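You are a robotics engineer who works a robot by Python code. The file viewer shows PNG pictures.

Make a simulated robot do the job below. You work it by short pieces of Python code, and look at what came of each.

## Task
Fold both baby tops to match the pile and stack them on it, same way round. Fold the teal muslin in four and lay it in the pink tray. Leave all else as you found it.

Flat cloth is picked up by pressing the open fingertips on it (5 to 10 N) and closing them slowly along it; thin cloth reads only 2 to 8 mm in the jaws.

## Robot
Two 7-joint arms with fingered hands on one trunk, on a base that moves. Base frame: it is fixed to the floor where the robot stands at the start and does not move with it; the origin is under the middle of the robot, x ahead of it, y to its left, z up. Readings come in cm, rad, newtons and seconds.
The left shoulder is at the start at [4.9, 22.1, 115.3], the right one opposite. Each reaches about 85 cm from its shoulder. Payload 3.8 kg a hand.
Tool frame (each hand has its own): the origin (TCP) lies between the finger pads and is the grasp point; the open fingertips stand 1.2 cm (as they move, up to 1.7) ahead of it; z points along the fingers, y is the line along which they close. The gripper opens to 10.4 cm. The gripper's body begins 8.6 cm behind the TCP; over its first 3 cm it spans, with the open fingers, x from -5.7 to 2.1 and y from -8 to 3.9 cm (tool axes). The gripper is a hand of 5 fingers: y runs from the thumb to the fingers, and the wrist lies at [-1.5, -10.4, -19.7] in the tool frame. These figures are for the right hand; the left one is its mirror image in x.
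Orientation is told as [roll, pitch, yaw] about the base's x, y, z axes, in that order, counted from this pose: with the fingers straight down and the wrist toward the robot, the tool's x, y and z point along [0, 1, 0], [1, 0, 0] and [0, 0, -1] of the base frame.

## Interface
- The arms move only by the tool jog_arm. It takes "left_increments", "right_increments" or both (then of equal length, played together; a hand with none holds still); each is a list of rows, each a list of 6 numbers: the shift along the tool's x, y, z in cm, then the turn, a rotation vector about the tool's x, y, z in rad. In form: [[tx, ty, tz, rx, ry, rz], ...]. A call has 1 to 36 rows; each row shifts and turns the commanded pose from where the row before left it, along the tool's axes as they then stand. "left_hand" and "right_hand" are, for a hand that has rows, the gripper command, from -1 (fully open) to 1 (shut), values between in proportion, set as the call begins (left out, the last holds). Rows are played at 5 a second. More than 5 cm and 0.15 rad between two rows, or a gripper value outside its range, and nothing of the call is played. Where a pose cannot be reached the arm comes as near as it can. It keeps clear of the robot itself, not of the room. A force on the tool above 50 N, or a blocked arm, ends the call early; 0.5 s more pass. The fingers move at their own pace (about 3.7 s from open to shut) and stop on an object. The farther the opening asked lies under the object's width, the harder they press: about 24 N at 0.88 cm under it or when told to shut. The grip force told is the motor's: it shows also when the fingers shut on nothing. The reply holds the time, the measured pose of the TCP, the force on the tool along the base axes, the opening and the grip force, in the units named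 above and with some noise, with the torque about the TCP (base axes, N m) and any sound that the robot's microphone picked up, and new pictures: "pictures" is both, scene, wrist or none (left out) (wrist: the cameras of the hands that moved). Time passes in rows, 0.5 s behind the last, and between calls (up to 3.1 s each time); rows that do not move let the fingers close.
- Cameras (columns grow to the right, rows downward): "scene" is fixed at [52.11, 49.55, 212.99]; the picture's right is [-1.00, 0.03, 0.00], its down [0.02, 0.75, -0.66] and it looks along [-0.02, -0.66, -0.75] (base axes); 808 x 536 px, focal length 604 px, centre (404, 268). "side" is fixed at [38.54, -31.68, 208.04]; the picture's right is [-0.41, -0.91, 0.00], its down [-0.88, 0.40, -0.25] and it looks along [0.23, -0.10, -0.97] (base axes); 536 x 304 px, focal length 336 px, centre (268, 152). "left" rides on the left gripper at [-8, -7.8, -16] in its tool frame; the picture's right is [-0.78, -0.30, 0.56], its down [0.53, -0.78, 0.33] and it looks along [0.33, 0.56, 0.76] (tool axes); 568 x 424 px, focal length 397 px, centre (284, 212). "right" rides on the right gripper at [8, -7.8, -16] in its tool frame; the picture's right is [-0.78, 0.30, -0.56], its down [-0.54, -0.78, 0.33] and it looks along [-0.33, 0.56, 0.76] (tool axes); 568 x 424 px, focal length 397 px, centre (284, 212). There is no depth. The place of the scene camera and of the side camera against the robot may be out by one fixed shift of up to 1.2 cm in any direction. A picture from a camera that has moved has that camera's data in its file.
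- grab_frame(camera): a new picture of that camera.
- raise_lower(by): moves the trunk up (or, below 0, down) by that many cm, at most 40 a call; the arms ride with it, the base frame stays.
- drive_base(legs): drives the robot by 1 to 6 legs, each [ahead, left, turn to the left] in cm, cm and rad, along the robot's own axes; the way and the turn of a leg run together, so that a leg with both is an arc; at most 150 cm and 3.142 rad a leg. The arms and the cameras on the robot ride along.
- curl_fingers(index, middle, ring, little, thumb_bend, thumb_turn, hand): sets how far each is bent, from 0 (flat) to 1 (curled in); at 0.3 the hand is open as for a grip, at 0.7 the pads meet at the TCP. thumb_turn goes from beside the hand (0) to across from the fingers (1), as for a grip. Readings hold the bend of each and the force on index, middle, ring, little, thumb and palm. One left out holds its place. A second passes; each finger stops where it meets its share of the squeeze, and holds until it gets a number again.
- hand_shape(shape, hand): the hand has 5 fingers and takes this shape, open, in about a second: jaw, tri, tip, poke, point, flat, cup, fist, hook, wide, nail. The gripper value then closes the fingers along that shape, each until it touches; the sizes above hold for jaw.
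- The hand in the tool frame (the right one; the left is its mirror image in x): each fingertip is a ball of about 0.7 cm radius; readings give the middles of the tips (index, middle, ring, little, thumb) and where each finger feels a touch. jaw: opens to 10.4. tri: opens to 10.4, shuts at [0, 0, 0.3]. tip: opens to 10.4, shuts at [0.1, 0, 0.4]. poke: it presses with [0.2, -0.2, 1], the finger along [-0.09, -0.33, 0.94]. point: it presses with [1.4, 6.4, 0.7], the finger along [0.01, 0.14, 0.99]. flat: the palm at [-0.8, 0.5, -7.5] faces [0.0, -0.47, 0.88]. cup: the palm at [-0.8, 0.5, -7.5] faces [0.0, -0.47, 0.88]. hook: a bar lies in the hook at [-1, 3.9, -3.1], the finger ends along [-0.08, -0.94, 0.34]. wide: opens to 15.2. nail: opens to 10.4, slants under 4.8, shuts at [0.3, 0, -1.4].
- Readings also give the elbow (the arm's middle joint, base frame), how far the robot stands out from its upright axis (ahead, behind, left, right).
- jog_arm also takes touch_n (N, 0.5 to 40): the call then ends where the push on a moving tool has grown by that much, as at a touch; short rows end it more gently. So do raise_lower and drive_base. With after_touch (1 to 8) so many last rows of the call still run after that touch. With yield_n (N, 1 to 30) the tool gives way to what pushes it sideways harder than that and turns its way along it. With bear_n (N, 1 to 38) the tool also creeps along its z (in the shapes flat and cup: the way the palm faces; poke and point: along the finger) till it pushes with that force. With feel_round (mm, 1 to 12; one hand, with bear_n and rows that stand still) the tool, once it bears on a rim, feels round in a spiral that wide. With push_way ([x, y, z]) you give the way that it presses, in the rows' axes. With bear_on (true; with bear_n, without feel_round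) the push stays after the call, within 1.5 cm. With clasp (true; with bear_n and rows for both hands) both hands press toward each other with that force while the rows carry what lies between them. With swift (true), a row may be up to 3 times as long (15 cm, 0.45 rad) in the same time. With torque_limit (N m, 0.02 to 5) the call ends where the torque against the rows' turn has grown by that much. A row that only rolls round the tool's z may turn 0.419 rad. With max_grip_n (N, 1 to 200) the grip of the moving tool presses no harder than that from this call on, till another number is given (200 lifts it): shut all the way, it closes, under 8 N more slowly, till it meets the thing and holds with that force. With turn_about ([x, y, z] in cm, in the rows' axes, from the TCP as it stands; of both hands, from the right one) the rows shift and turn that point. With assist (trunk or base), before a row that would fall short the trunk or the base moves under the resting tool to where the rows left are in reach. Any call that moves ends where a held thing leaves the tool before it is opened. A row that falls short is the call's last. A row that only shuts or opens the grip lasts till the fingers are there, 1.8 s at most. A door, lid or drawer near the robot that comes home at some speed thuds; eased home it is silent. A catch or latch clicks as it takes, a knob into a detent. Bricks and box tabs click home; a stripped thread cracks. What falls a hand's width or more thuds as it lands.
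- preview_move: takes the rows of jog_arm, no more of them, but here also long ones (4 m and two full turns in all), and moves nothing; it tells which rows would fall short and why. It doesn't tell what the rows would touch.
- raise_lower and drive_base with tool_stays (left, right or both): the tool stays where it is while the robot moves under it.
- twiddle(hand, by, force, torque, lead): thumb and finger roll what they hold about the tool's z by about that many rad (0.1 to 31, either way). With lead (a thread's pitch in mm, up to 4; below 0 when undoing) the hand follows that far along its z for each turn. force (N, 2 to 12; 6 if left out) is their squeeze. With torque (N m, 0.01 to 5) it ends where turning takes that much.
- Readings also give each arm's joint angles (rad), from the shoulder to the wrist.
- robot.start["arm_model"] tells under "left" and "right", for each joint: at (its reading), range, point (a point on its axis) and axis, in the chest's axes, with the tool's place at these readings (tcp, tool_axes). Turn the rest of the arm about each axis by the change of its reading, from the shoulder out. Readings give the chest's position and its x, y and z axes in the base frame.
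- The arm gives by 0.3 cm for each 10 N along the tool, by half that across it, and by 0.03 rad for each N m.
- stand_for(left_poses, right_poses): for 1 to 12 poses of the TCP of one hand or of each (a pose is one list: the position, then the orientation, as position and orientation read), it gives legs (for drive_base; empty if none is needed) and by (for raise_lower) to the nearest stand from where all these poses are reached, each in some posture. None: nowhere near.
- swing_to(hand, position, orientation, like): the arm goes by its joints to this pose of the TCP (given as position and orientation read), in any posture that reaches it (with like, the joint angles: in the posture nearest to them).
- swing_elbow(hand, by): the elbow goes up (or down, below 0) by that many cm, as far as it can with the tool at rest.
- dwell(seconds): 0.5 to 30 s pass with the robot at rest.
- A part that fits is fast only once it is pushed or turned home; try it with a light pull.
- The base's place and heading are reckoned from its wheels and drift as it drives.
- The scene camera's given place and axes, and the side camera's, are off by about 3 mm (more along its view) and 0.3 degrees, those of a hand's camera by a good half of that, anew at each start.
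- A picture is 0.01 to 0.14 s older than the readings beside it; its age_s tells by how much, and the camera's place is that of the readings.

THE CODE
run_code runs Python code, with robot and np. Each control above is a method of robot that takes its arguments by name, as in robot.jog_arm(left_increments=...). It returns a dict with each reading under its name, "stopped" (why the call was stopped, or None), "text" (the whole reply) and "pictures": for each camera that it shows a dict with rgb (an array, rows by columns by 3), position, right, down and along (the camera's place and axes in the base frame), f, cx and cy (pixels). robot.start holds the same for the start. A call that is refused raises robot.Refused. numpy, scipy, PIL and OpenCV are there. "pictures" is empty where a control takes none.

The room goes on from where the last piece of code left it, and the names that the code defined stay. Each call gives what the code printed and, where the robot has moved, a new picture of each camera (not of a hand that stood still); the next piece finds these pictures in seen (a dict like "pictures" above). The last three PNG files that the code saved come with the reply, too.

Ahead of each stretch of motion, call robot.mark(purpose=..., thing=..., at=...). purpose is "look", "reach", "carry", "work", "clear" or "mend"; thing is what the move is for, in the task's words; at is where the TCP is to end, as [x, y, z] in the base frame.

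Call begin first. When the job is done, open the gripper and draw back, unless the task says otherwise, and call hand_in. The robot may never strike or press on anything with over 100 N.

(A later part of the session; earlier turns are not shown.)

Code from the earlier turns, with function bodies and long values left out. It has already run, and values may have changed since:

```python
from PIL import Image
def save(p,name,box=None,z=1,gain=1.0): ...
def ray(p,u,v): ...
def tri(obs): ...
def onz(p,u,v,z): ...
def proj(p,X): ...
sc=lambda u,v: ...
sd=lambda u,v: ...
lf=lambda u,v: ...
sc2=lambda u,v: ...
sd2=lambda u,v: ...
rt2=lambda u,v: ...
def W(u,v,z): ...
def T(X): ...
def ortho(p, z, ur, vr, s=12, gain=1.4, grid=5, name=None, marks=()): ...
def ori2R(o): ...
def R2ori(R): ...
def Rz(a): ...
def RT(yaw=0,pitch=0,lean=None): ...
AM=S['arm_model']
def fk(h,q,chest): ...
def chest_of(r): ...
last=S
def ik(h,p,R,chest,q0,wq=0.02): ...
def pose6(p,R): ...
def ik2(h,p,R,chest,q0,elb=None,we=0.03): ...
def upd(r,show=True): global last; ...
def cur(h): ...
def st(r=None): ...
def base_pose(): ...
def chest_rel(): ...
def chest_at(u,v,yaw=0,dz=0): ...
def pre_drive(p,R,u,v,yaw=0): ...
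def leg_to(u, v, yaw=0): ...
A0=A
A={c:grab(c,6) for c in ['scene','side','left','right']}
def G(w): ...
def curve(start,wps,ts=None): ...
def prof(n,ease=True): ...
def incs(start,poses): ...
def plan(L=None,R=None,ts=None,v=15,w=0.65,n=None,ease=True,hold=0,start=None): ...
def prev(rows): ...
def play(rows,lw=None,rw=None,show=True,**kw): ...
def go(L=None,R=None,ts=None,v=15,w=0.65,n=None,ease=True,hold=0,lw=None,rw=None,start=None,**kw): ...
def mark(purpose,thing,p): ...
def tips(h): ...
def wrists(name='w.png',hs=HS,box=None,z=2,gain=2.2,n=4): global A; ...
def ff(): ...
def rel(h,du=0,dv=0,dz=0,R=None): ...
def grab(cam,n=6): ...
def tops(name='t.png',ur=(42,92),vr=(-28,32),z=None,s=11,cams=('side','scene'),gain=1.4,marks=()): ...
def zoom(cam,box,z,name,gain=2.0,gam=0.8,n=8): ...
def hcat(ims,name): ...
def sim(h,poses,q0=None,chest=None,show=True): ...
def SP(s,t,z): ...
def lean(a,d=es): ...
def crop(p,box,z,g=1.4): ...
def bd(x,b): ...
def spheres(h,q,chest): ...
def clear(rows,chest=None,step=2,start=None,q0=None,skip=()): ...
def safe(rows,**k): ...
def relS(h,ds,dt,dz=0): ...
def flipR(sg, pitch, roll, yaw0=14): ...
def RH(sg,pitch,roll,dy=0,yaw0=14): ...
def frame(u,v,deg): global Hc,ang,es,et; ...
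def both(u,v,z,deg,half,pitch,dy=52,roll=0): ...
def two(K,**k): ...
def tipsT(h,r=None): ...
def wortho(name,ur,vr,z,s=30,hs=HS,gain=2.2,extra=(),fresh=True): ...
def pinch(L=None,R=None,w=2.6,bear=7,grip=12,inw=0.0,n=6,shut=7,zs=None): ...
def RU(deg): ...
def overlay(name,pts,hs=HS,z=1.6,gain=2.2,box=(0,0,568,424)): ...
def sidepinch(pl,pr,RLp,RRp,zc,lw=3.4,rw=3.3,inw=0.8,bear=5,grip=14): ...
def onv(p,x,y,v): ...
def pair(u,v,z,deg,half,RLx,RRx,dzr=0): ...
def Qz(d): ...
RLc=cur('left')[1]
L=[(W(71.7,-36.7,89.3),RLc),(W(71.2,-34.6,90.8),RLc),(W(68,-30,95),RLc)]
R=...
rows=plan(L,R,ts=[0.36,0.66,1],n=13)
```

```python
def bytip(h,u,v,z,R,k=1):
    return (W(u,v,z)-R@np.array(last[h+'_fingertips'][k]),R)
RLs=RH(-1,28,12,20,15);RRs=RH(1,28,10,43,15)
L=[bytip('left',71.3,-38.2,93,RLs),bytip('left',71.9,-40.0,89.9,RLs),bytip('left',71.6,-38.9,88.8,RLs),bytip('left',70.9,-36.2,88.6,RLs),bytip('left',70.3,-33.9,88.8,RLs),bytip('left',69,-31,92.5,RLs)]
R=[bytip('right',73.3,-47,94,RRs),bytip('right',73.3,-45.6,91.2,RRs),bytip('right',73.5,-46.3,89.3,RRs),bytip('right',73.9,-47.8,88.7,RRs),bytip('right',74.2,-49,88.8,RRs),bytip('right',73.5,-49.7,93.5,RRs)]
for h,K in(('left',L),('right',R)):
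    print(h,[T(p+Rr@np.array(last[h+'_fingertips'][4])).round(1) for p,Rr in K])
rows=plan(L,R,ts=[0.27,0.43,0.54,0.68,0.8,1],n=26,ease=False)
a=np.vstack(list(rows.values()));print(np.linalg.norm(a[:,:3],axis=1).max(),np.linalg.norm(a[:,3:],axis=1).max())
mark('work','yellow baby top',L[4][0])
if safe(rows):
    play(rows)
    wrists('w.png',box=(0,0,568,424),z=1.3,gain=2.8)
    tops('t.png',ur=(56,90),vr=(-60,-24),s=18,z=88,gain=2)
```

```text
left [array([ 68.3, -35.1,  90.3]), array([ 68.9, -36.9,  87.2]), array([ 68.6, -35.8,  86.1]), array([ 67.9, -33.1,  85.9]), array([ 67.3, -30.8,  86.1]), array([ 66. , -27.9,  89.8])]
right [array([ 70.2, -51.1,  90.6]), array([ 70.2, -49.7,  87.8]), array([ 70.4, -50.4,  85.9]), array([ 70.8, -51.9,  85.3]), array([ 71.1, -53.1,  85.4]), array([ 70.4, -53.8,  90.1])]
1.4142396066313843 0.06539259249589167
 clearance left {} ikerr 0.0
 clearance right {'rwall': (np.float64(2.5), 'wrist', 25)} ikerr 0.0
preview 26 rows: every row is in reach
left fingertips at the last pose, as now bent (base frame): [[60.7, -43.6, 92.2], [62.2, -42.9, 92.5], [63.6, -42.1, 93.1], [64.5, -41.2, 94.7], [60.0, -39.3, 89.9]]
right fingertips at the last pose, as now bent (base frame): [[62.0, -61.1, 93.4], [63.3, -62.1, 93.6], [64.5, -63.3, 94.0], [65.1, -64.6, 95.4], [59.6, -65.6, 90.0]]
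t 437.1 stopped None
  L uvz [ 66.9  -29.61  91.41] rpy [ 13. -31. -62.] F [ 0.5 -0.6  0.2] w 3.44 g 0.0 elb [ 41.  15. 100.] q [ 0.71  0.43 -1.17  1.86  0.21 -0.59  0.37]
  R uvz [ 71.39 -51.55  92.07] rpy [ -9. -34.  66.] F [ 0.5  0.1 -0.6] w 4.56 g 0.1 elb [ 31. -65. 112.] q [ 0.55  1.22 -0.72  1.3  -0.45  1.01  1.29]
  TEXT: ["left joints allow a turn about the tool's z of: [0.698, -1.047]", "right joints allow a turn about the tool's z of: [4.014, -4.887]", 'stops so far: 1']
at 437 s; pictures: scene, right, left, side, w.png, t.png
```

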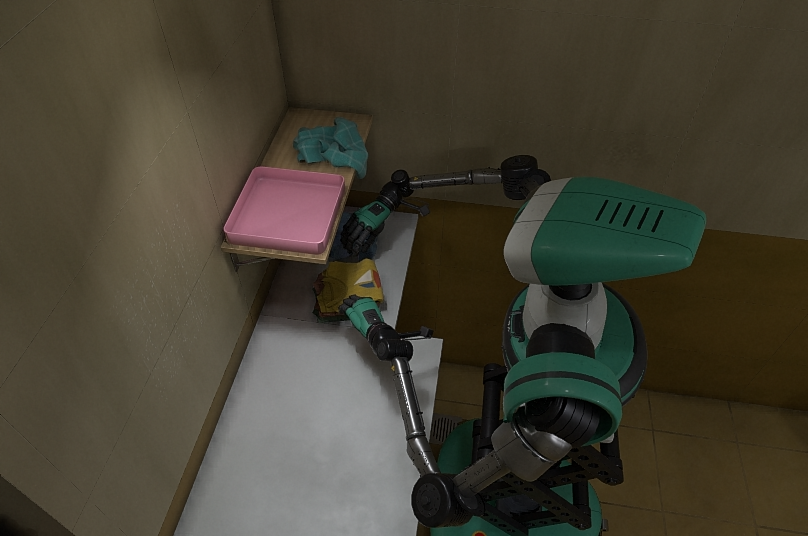

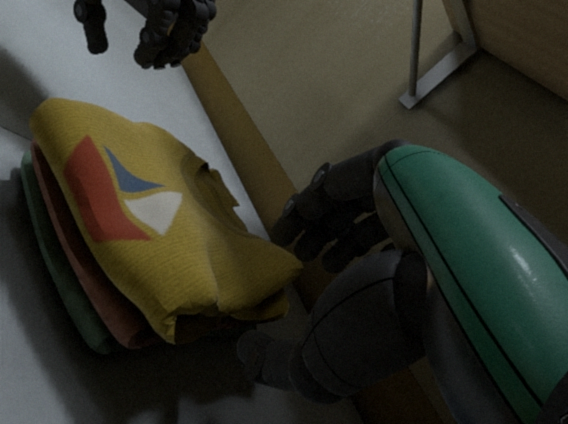

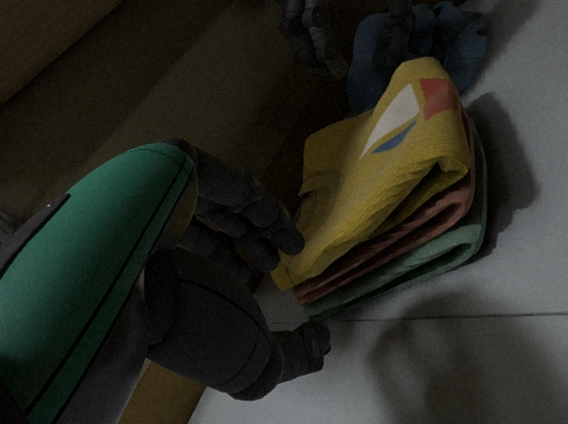

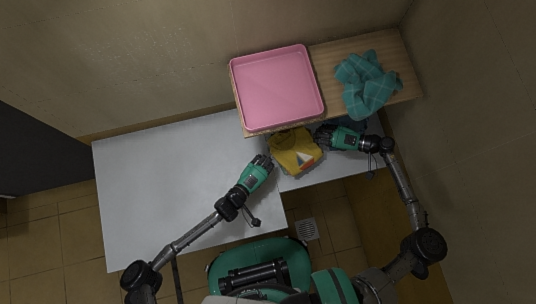

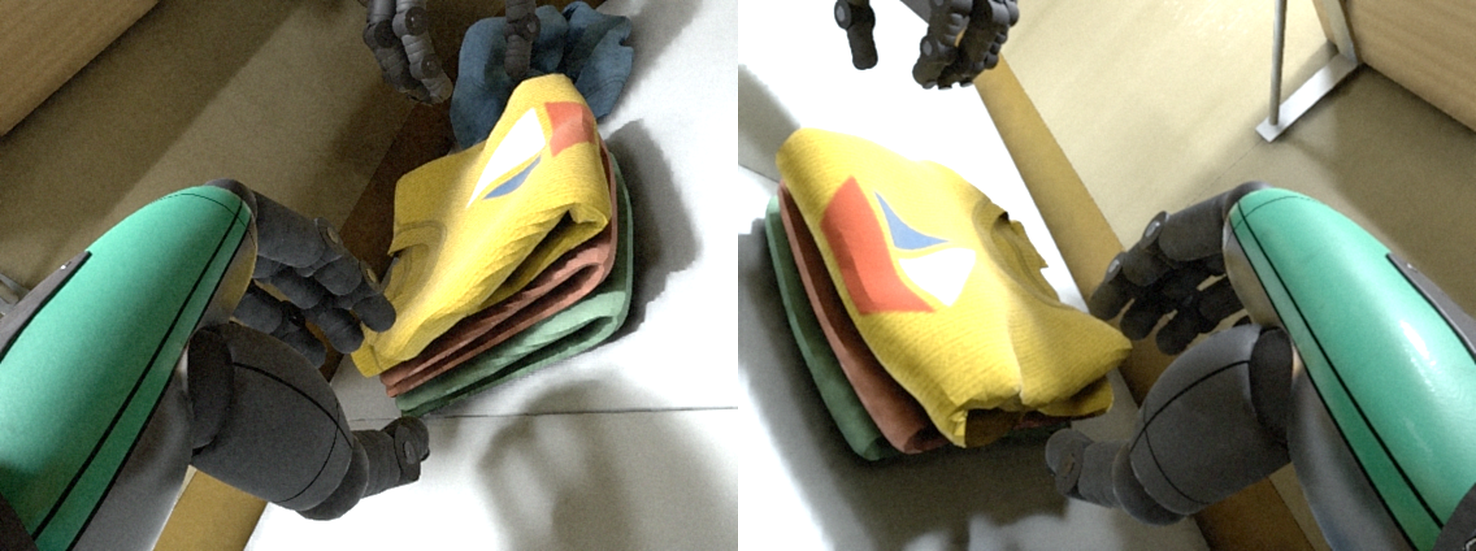

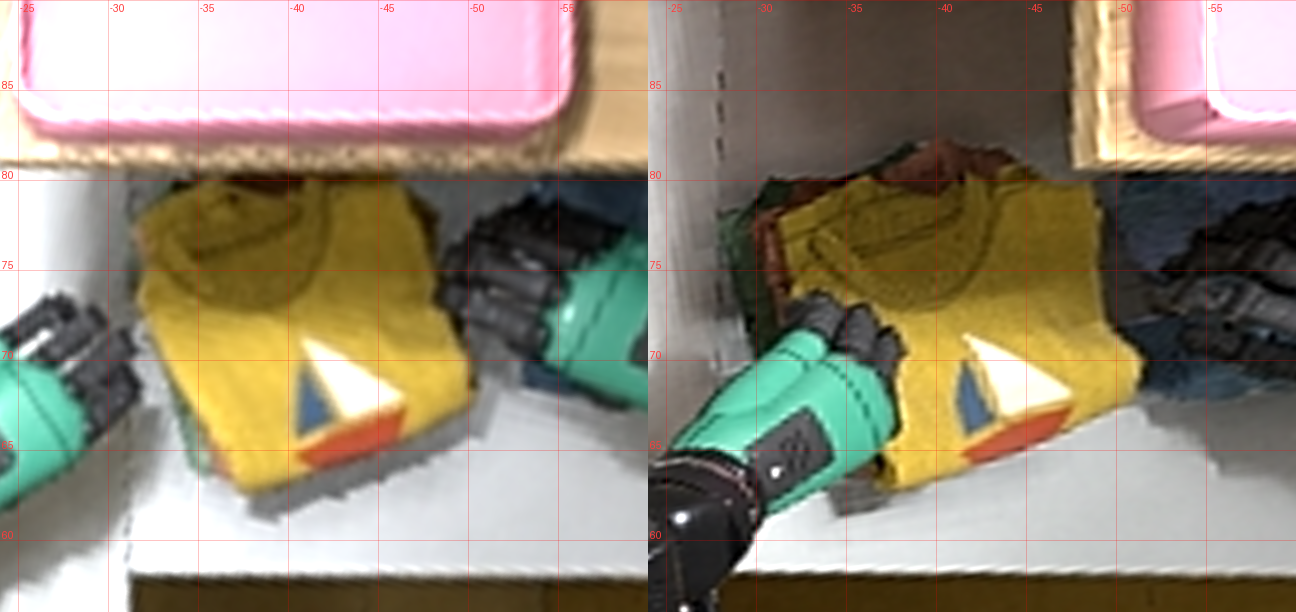

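```python
A['side']=grab('side',12);A['scene']=grab('scene',12)
ims=[ortho(A0['side'],86,(58,84),(-56,-26),20,2.4),ortho(A['side'],87.5,(58,84),(-56,-26),20,2.4)]
hcat(ims,'a.png')
ims=[ortho(A0['scene'],84,(58,86),(-56,-26),20,3),ortho(A['scene'],84,(58,86),(-56,-26),20,3)]
hcat(ims,'b.png')
wrists('w.png',box=(120,40,520,380),z=2.2,gain=3.2,hs=('left',),n=10)
a=Image.open('w.png').copy()
wrists('w.png',box=(0,60,400,400),z=2.2,gain=3.2,hs=('right',),n=10)
hcat([a,Image.open('w.png').copy()],'w.png')
```

```text
at 437 s; pictures: a.png, b.png, w.png
```

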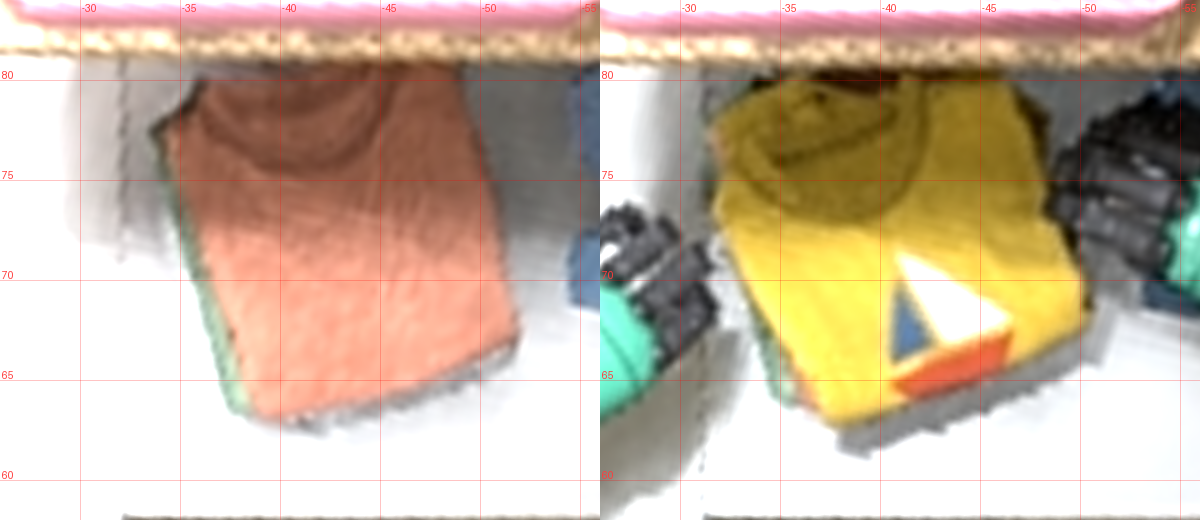

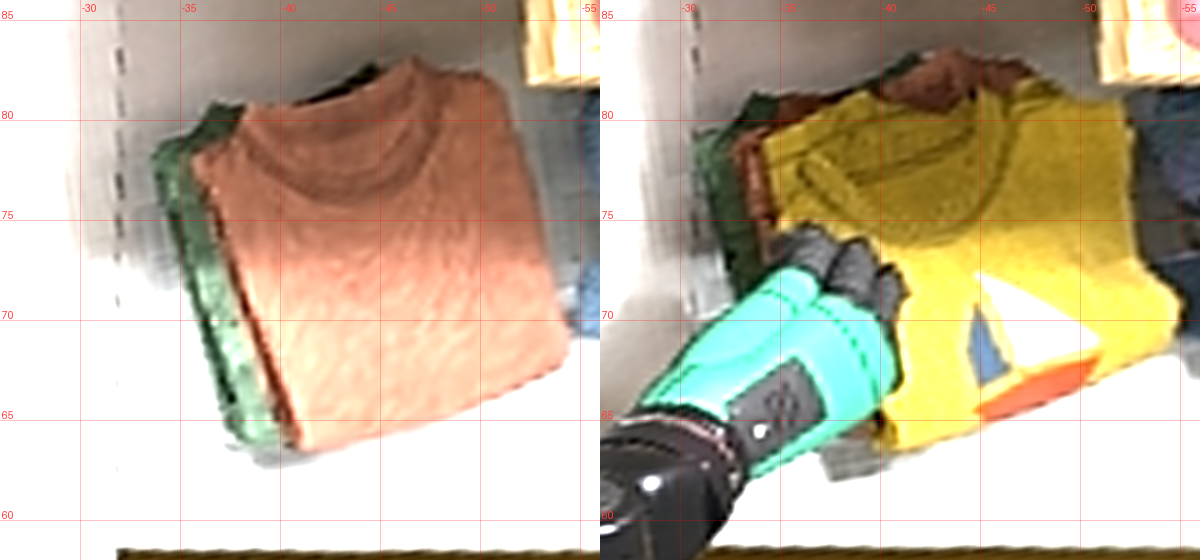

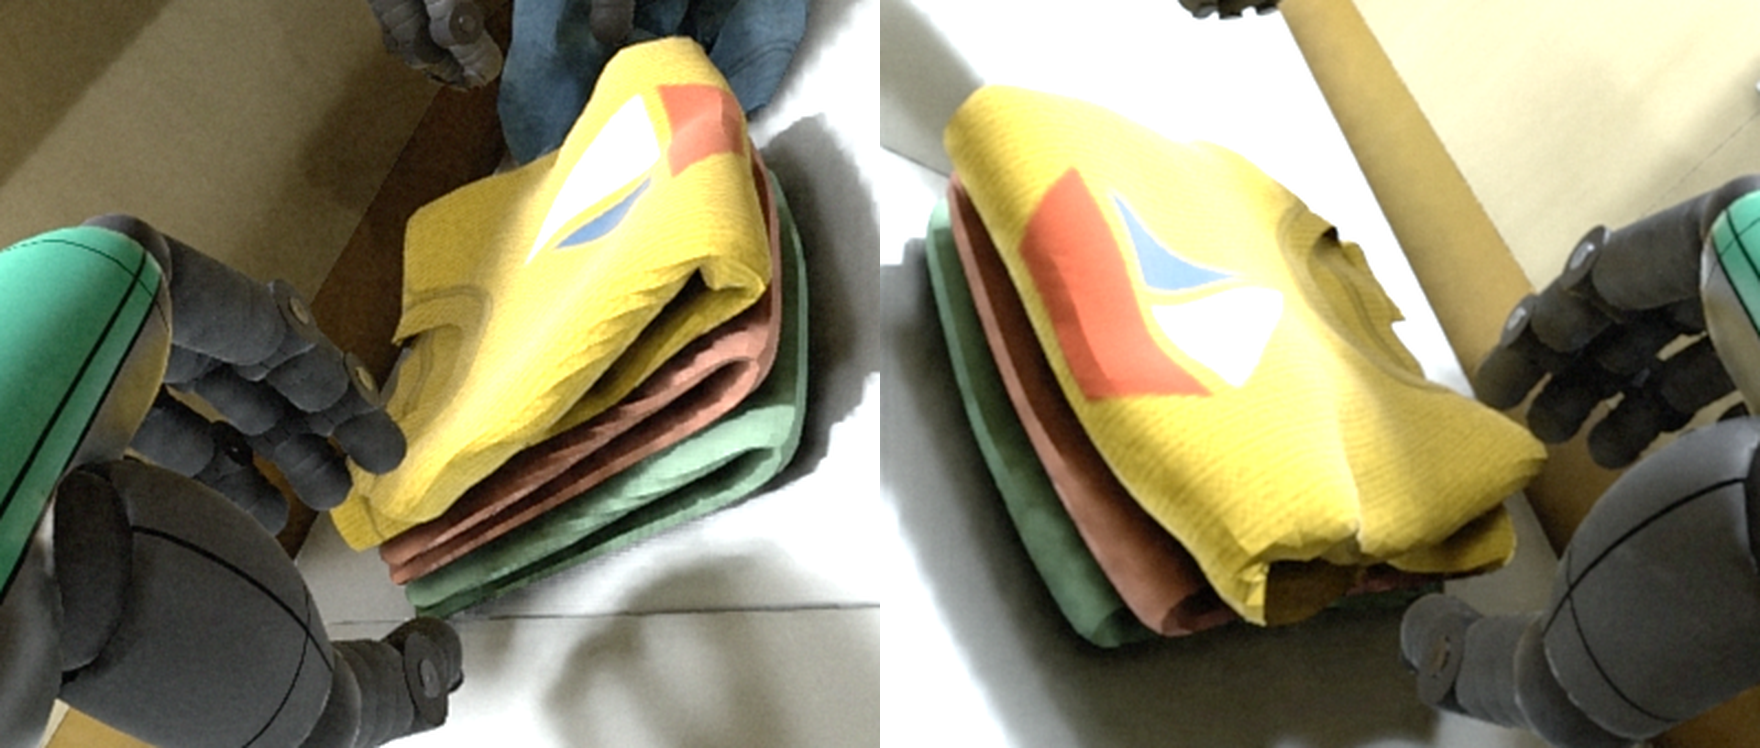

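```python
def crop(p,box,z,gain=3.0,gam=0.8):
    im=Image.fromarray((255*np.clip(p['rgb']*gain/255.,0,1)**gam).astype(np.uint8)).crop(box)
    return im.resize((int(im.width*z),int(im.height*z)),Image.LANCZOS)
ims=[ortho(A0['side'],85,(62,92),(-78,-48),22,3.2),ortho(A0['scene'],85,(62,92),(-78,-48),22,4)]
hcat(ims,'a.png')
crop(A['left'],(320,0,520,140),6,gain=4.5).save('b.png')
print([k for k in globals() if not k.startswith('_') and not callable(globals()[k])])
```

```text
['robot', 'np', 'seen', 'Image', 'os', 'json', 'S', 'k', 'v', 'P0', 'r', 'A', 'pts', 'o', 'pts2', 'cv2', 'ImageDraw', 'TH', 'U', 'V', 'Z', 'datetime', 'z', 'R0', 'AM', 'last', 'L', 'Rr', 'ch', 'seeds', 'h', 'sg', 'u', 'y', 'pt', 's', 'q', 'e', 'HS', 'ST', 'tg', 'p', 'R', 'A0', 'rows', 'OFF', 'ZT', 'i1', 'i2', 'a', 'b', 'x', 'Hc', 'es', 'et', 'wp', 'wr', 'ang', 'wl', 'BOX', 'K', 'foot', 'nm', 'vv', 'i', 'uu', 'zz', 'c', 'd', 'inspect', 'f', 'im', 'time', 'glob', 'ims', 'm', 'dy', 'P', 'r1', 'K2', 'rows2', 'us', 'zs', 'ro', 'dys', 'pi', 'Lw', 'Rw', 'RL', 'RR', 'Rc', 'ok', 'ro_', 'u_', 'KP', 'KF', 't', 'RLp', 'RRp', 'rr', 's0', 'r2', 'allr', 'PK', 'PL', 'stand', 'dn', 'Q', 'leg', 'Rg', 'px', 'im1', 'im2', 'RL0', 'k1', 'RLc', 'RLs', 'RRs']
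at 437 s; pictures: a.png, b.png
```

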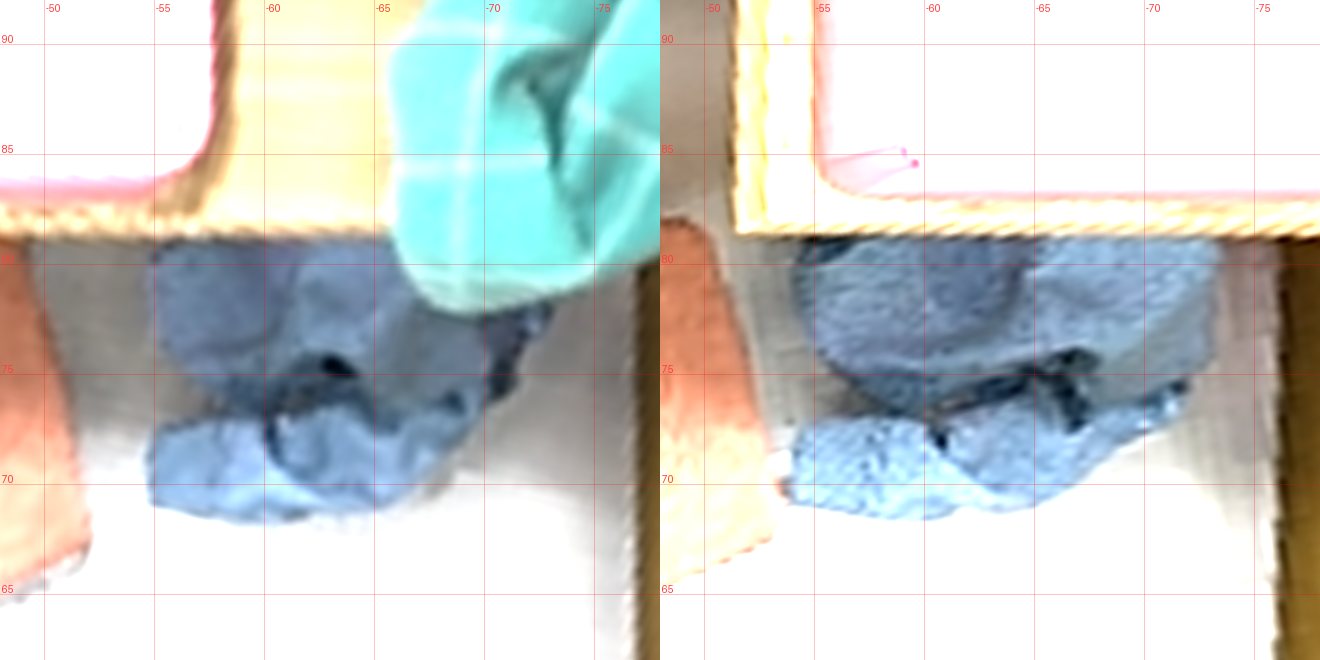

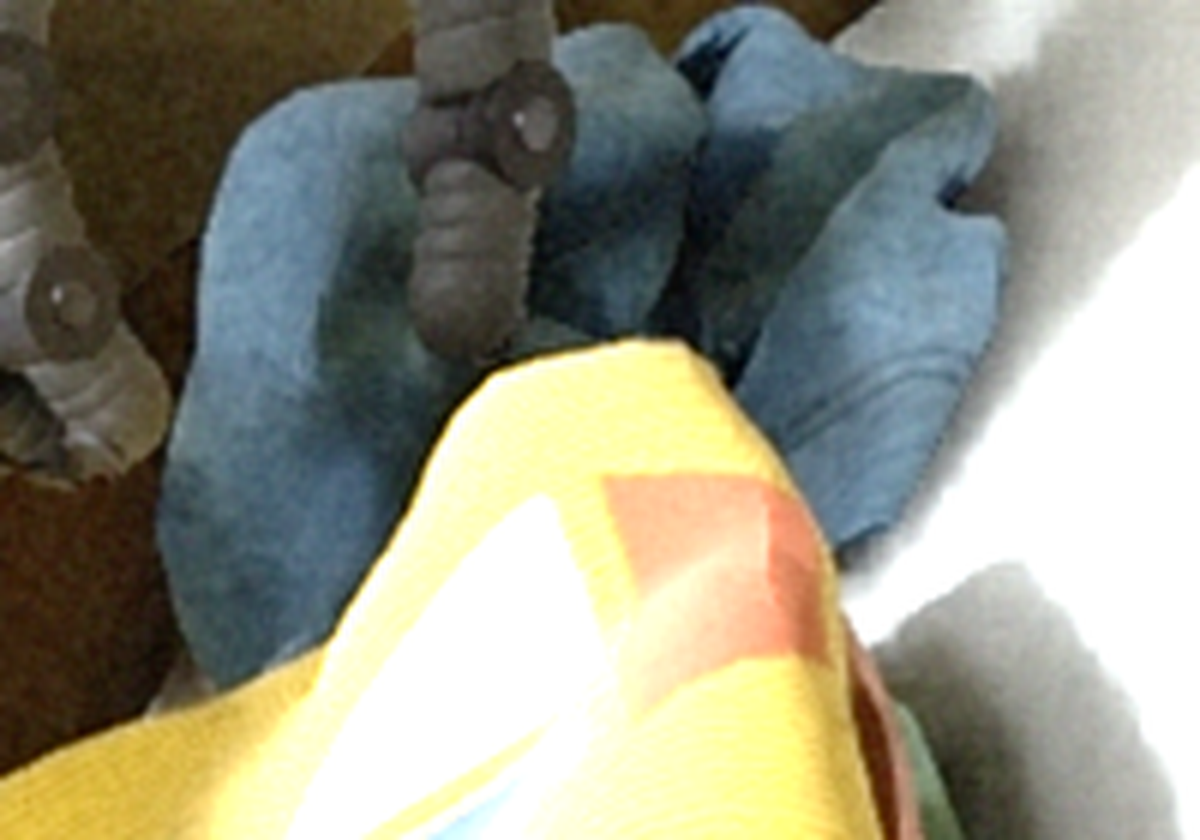

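```python
Rb=RH(1,10,8,58,0)
R=[(W(70.2,-54.5,92.3),RH(1,20,9,50,7)),(W(69.3,-56.8,89.3),Rb)]
L=[(W(62,-22,96),RH(-1,26,10,30,10)),(W(57,-12,100),RH(-1,25,5,40,0))]
rows=plan(L,R,ts=[0.5,1],v=14,w=0.55)
print(len(rows['left']))
sim('right',R+[(W(70.7,-56.7,84.2),Rb)])
mark('reach','blue baby top',W(70.7,-56.7,84.2))
if safe(rows):
    play(rows,rw=3.8)
    wrists('w.png',box=(0,0,568,424),z=2.2,gain=3.5,hs=('right',),n=8)
    wortho('o.png',(62,84),(-70,-46),83.7,s=34,fresh=False,gain=3.5,hs=('right',))
```

```text
12
[ 70. -55.  92.] q [ 0.51  1.46 -0.83  1.56 -0.35  0.64  1.41] err 0.0 elb [ 27. -67. 118.] wr [ 58. -68. 105.]
[ 69. -57.  89.] q [ 0.6   1.53 -0.98  1.7  -0.75  0.34  1.97] err 0.0 elb [ 27. -67. 120.] wr [ 56. -65. 105.]
[ 71. -57.  84.] q [ 0.74  1.4  -1.19  1.55 -0.62  0.32  1.77] err 0.0 elb [ 29. -67. 116.] wr [ 58. -65. 100.]
 clearance left {} ikerr 1.08
 clearance right {'rwall': (np.float64(2.7), 'wrist', 0)} ikerr 0.0
preview 12 rows: left hand would fall short: row 11, 12 (row 11: joint 4 at its end (1 is at the shoulder); short by 1.1 cm and 0.0 rad; the last pose is in reach with the trunk moved by 5.0 cm; with assist the robot looks for a place from which the rows are in reach)
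left fingertips at the last pose, as now bent (base frame): [[54.5, -24.4, 100.8], [56.0, -23.6, 100.9], [57.4, -22.7, 101.3], [58.3, -21.7, 102.6], [53.0, -20.3, 98.6]]
right fingertips at the last pose, as now bent (base frame): [[60.4, -66.8, 89.7], [61.0, -68.3, 89.8], [61.6, -69.9, 90.3], [61.9, -71.3, 91.7], [55.3, -69.5, 88.1]]
at 437 s; pictures: scene, side
```

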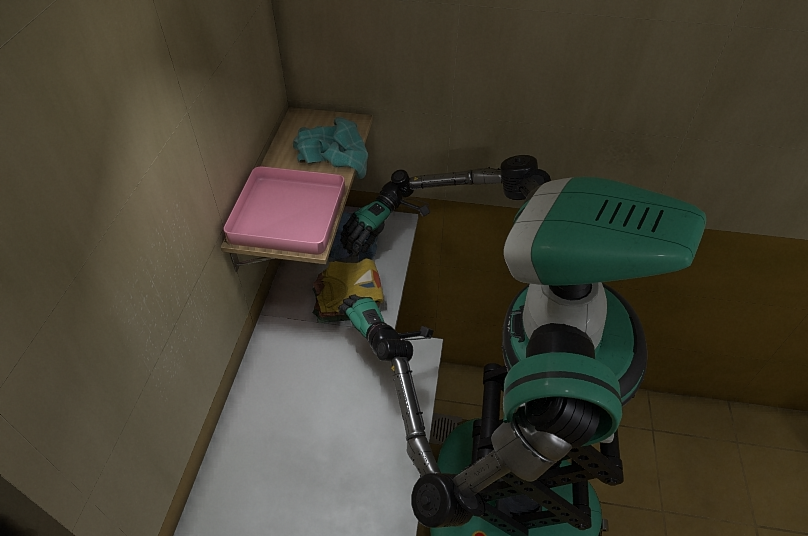

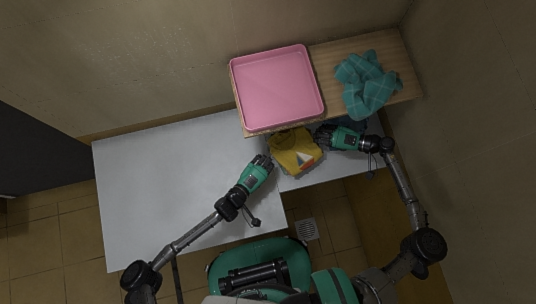

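```python
L=[(W(65,-14,97),RH(-1,26,10,28,10)),(W(63,5,99),RH(-1,25,5,35,0))]
rows=plan(L,R,ts=[0.5,1],v=20,w=0.55)
print(len(rows['left']))
if safe(rows):
    play(rows,rw=3.8)
    wrists('w.png',box=(0,0,568,424),z=2.2,gain=3.5,hs=('right',),n=8)
    wortho('o.png',(62,84),(-70,-46),83.7,s=34,fresh=False,gain=3.5,hs=('right',))
```

```text
13
 clearance left {} ikerr 0.0
 clearance right {'rwall': (np.float64(2.7), 'wrist', 0)} ikerr 0.0
preview 13 rows: every row is in reach
left fingertips at the last pose, as now bent (base frame): [[63.3, -8.9, 99.8], [64.8, -8.2, 99.9], [66.3, -7.3, 100.3], [67.3, -6.5, 101.7], [62.2, -4.6, 97.6]]
right fingertips at the last pose, as now bent (base frame): [[60.3, -66.8, 89.7], [61.0, -68.4, 89.8], [61.6, -69.9, 90.2], [61.9, -71.3, 91.6], [55.2, -69.5, 88.1]]
t 440.3 stopped None
  L uvz [63.13  5.   99.04] rpy [  5. -28. -57.] F [ 0.  -0.6  0.2] w 3.44 g 0.0 elb [ 25.  35. 122.] q [ 0.92  1.63 -1.19  2.18  2.5  -0.34 -1.29]
  R uvz [ 69.29 -56.81  89.21] rpy [ -4. -17.  33.] F [ 0.3  0.1 -0.2] w 3.88 g 0.0 elb [ 26. -67. 119.] q [ 0.43  1.53 -0.81  1.7  -0.74  0.34  1.95]
  TEXT: ["left joints allow a turn about the tool's z of: [2.967, -0.175]", "right joints allow a turn about the tool's z of: [0.0, -5.76]", 'stops so far: 1']
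at 440 s; pictures: scene, right, left, side, w.png, o.png
```

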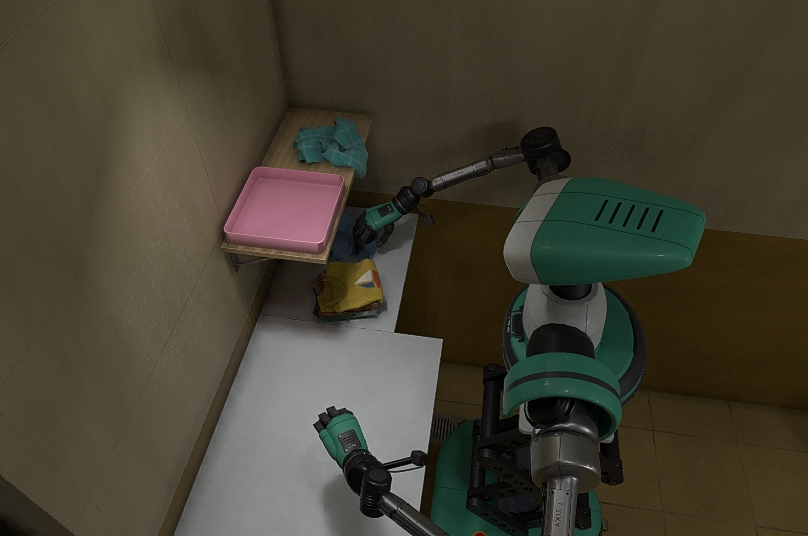

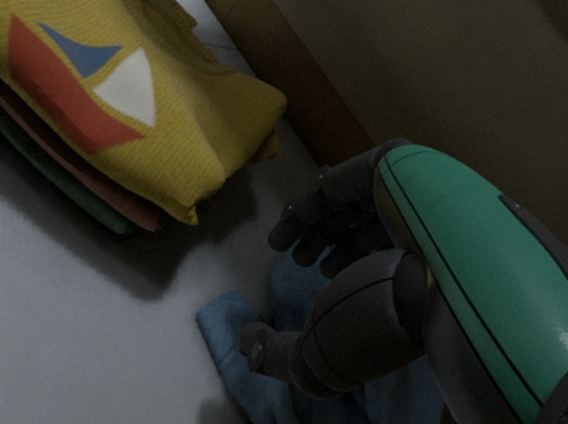

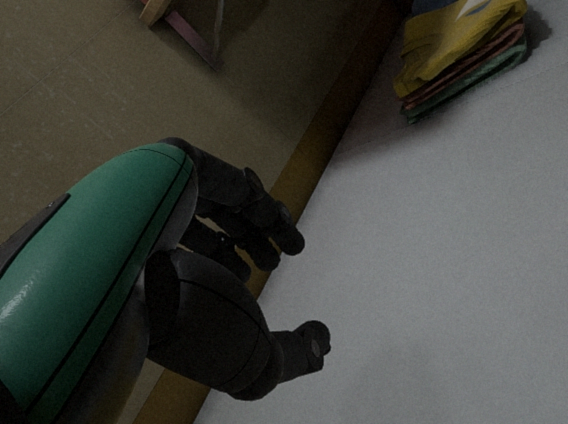

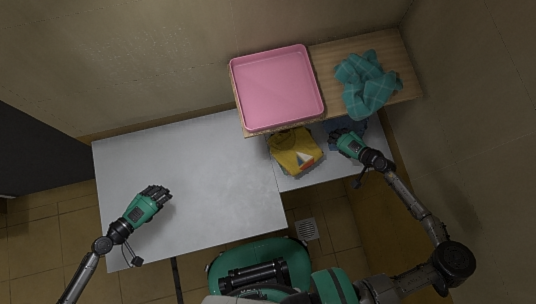

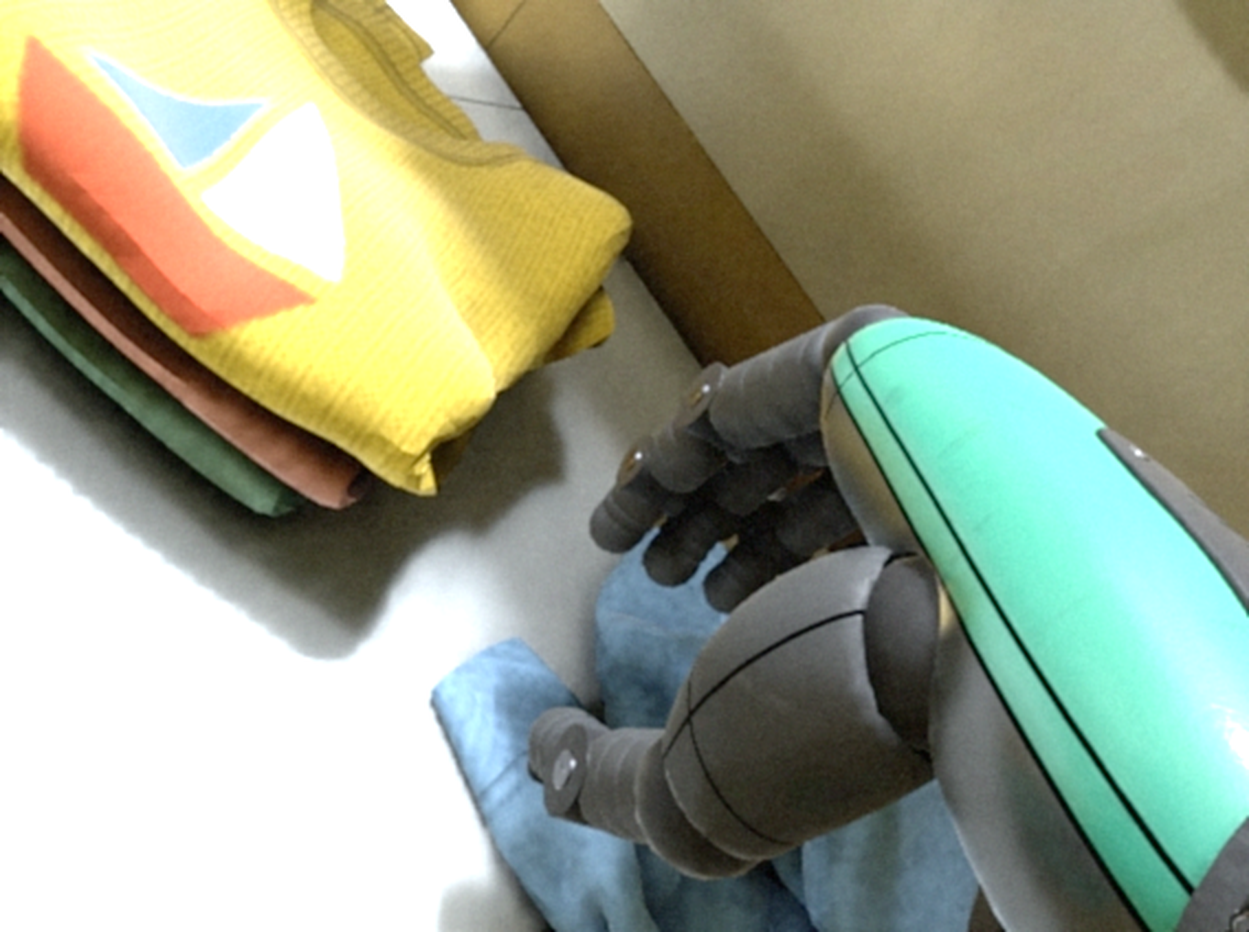

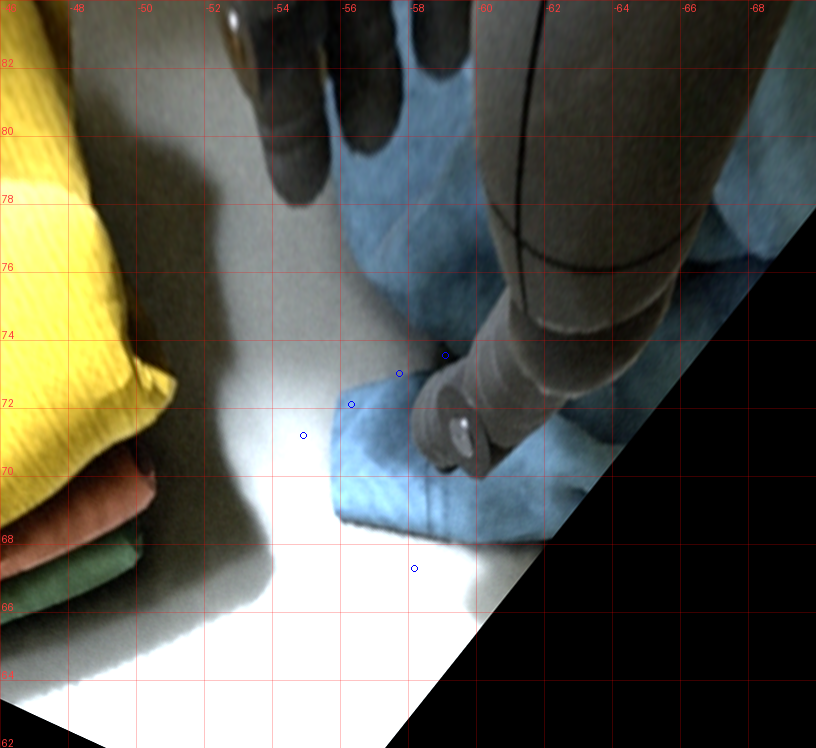

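```python
Rb2=RH(1,7,7,58,0)
rows=plan(None,[(W(70.2,-57.7,85.6),Rb2)],n=5)
if safe(rows,skip=('stable',)):
    play(rows,show=False)
    pinch(R=[(W(70.3,-57.8,84.3),Rb2)],w=3.8,bear=6,grip=14,n=4,shut=9)
    print(last['right_fingertips'])
    mark('carry','blue baby top',W(52,-45,140))
    rows=plan(None,[rel('right',-1,-0.3,4),rel('right',-6.5,-0.5,11)],n=9)
    if safe(rows,skip=('stable',)):
        play(rows)
        print(last['right_fingertips'])
        wrists('w.png',box=(0,0,568,424),z=1.4,gain=3.2)
        tops('t.png',ur=(52,86),vr=(-78,-42),s=18,z=86,gain=2.6)
```

```text
clearance right {'rwall': (np.float64(3.2), 'elbow', 0)} ikerr 0.0
preview 5 rows: every row is in reach
right fingertips at the last pose, as now bent (base frame): [[60.8, -67.9, 85.8], [61.4, -69.5, 85.9], [62.1, -71.0, 86.3], [62.5, -72.4, 87.7], [56.2, -70.4, 84.7]]
contact {'right': (array([ 70.42, -57.83,  84.34]), 3.94)}
t 447.5 stopped None
  L uvz [63.03  5.03 99.02] rpy [  5. -28. -57.] F [ 0.4 -0.5  0.5] w 3.44 g 0.0 elb [ 25.  35. 122.] q [ 0.92  1.63 -1.19  2.18  2.5  -0.34 -1.29]
  R uvz [ 70.43 -57.67  83.95] rpy [ -4. -13.  33.] F [-1.2  0.9  5.8] w 0.0 g 14.0 elb [ 29. -66. 115.] q [ 0.49  1.36 -0.85  1.52 -0.99  0.42  2.08]
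  TEXT: ["right joints allow a turn about the tool's z of: [0.175, -5.76]", 'stops so far: 1']
[[0.21, 0.2, 0.4], [-1.11, 0.42, 0.48], [-2.87, -0.02, 0.05], [-4.39, 0.15, -1.26], [-0.11, -0.58, 0.35]]
 clearance right {'rwall': (np.float64(3.0), 'elbow', 6)} ikerr 0.0
preview 9 rows: every row is in reach
right fingertips at the last pose, as now bent (base frame): [[52.6, -68.6, 94.3], [53.3, -69.7, 94.3], [53.4, -71.5, 94.8], [53.8, -72.9, 96.1], [52.0, -69.2, 94.2]]
t 450.0 stopped None
  L uvz [63.09  4.97 99.02] rpy [  5. -28. -57.] F [ 0.4 -0.4  0.3] w 3.44 g 0.1 elb [ 25.  35. 122.] q [ 0.92  1.63 -1.19  2.18  2.5  -0.34 -1.29]
  R uvz [ 63.95 -58.24  94.61] rpy [ -4. -13.  33.] F [ 0.   0.3 -0.8] w 0.0 g 13.9 elb [ 23. -67. 127.] q [ 0.54  1.83 -0.93  1.9  -0.59  0.36  1.96]
  TEXT: ["right joints allow a turn about the tool's z of: [3.665, -5.76]", 'stops so far: 1']
[[0.21, 0.2, 0.4], [-1.11, 0.42, 0.48], [-2.87, -0.02, 0.05], [-4.39, 0.15, -1.26], [-0.21, -0.55, 0.33]]
at 450 s; pictures: scene, right, side, w.png, t.png
```

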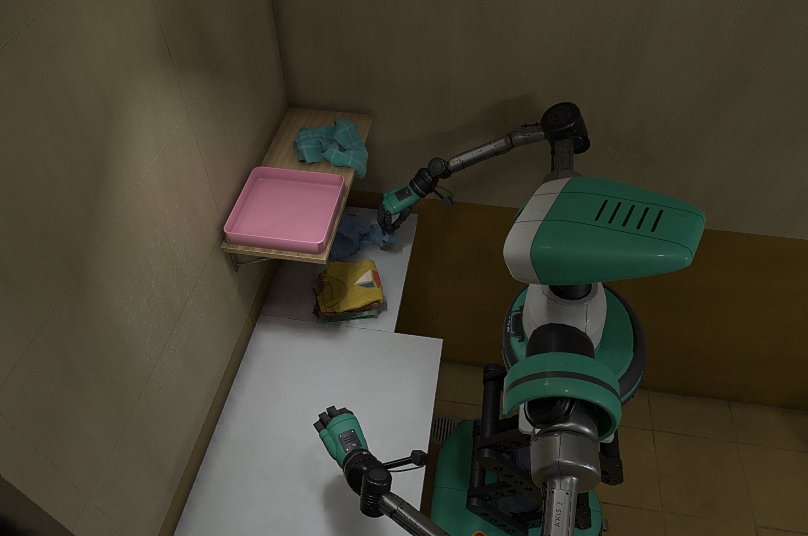

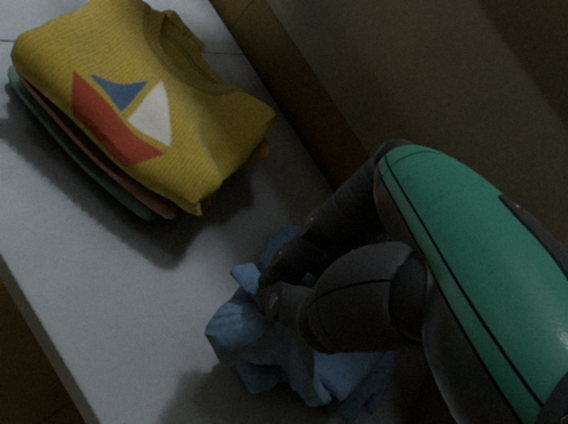

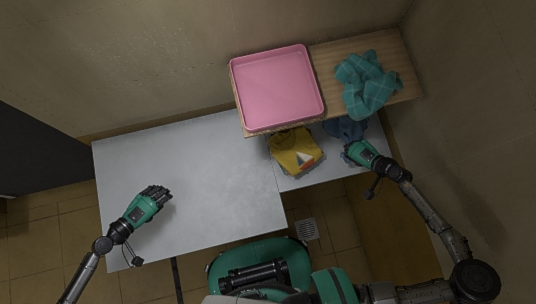

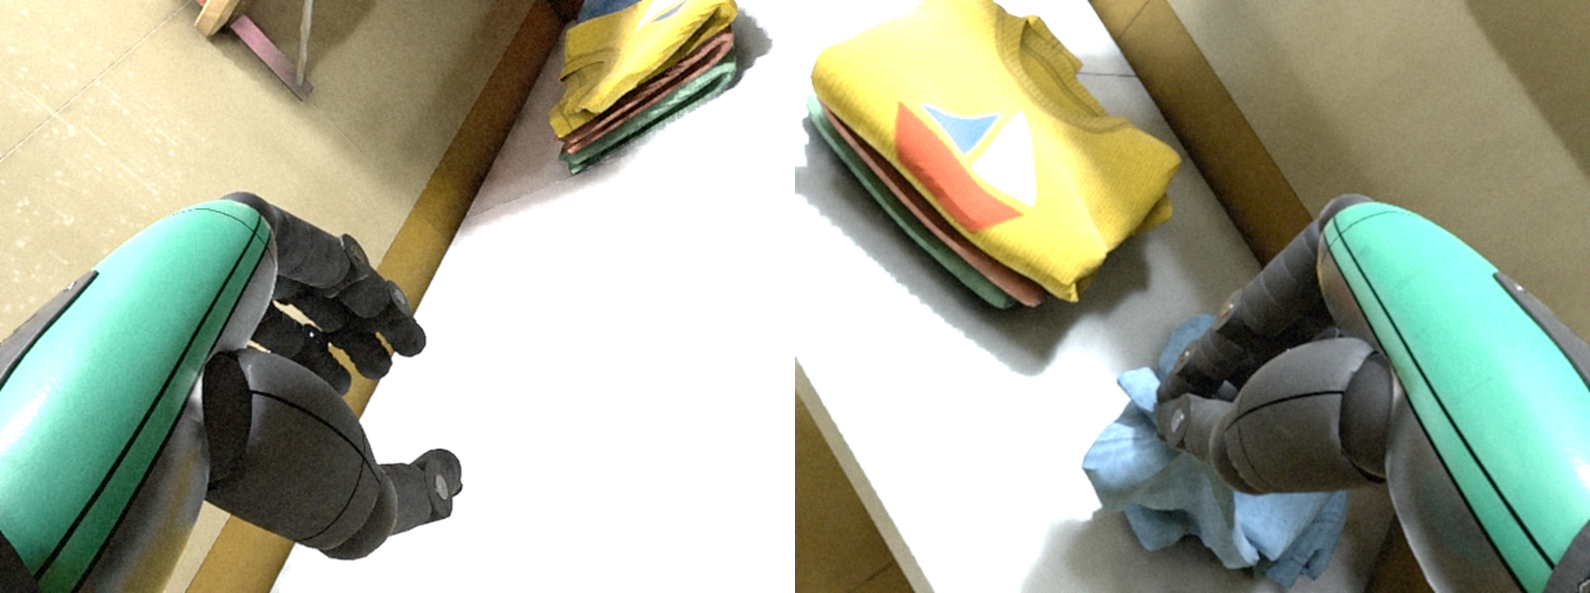

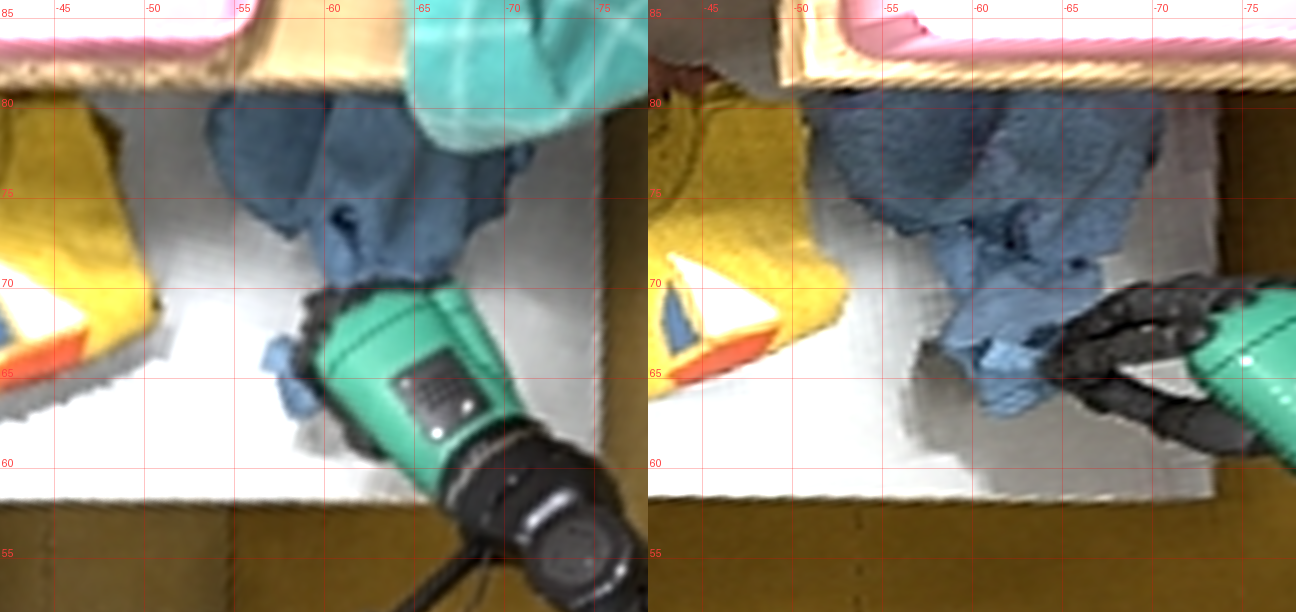

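```python
print([j['range'] for j in AM['right']['joints']] if 'joints' in AM['right'] else AM['right'])
crop(A['right'],(190,220,350,380),6,gain=4).save('z.png')
```

```text
{'at': [0.33249, 2.29546, 0.62308, 1.3748, -0.94161, 1.72596, -2.90074], 'range': [[-1.15192, 2.96706], [-0.40143, 2.56563], [-2.56563, 2.56563], [0.03491, 2.51327], [-2.86234, 2.86234], [-2.00713, 2.00713], [-3.00197, 3.00197]], 'point': [[3.98, -15.2, 0.03], [3.98, -22.1, 0.03], [2.08, -28.66, 5.52], [-0.5, -42.82, 20.33], [4.5, -42.76, 30.02], [17.23, -37.55, 47.58], [21.11, -37.52, 43.68]], 'axis': [[0.0, -1.0, 0.0001], [-0.9452, 0.0, -0.3266], [-0.2165, -0.7487, 0.6266], [-0.7502, 0.5383, 0.384], [0.5707, 0.2337, 0.7872], [-0.1714, 0.9714, -0.1642], [0.7053, 0.0046, -0.7089]], 'slides': [False, False, False, False, False, False, False], 'tcp': [30.27, -35.94, 29.47], 'tool_axes': [[-0.0024, 1.0, 0.0041], [0.9906, 0.0018, 0.1366], [0.1366, 0.0044, -0.9906]]}
at 450 s; pictures: z.png
```

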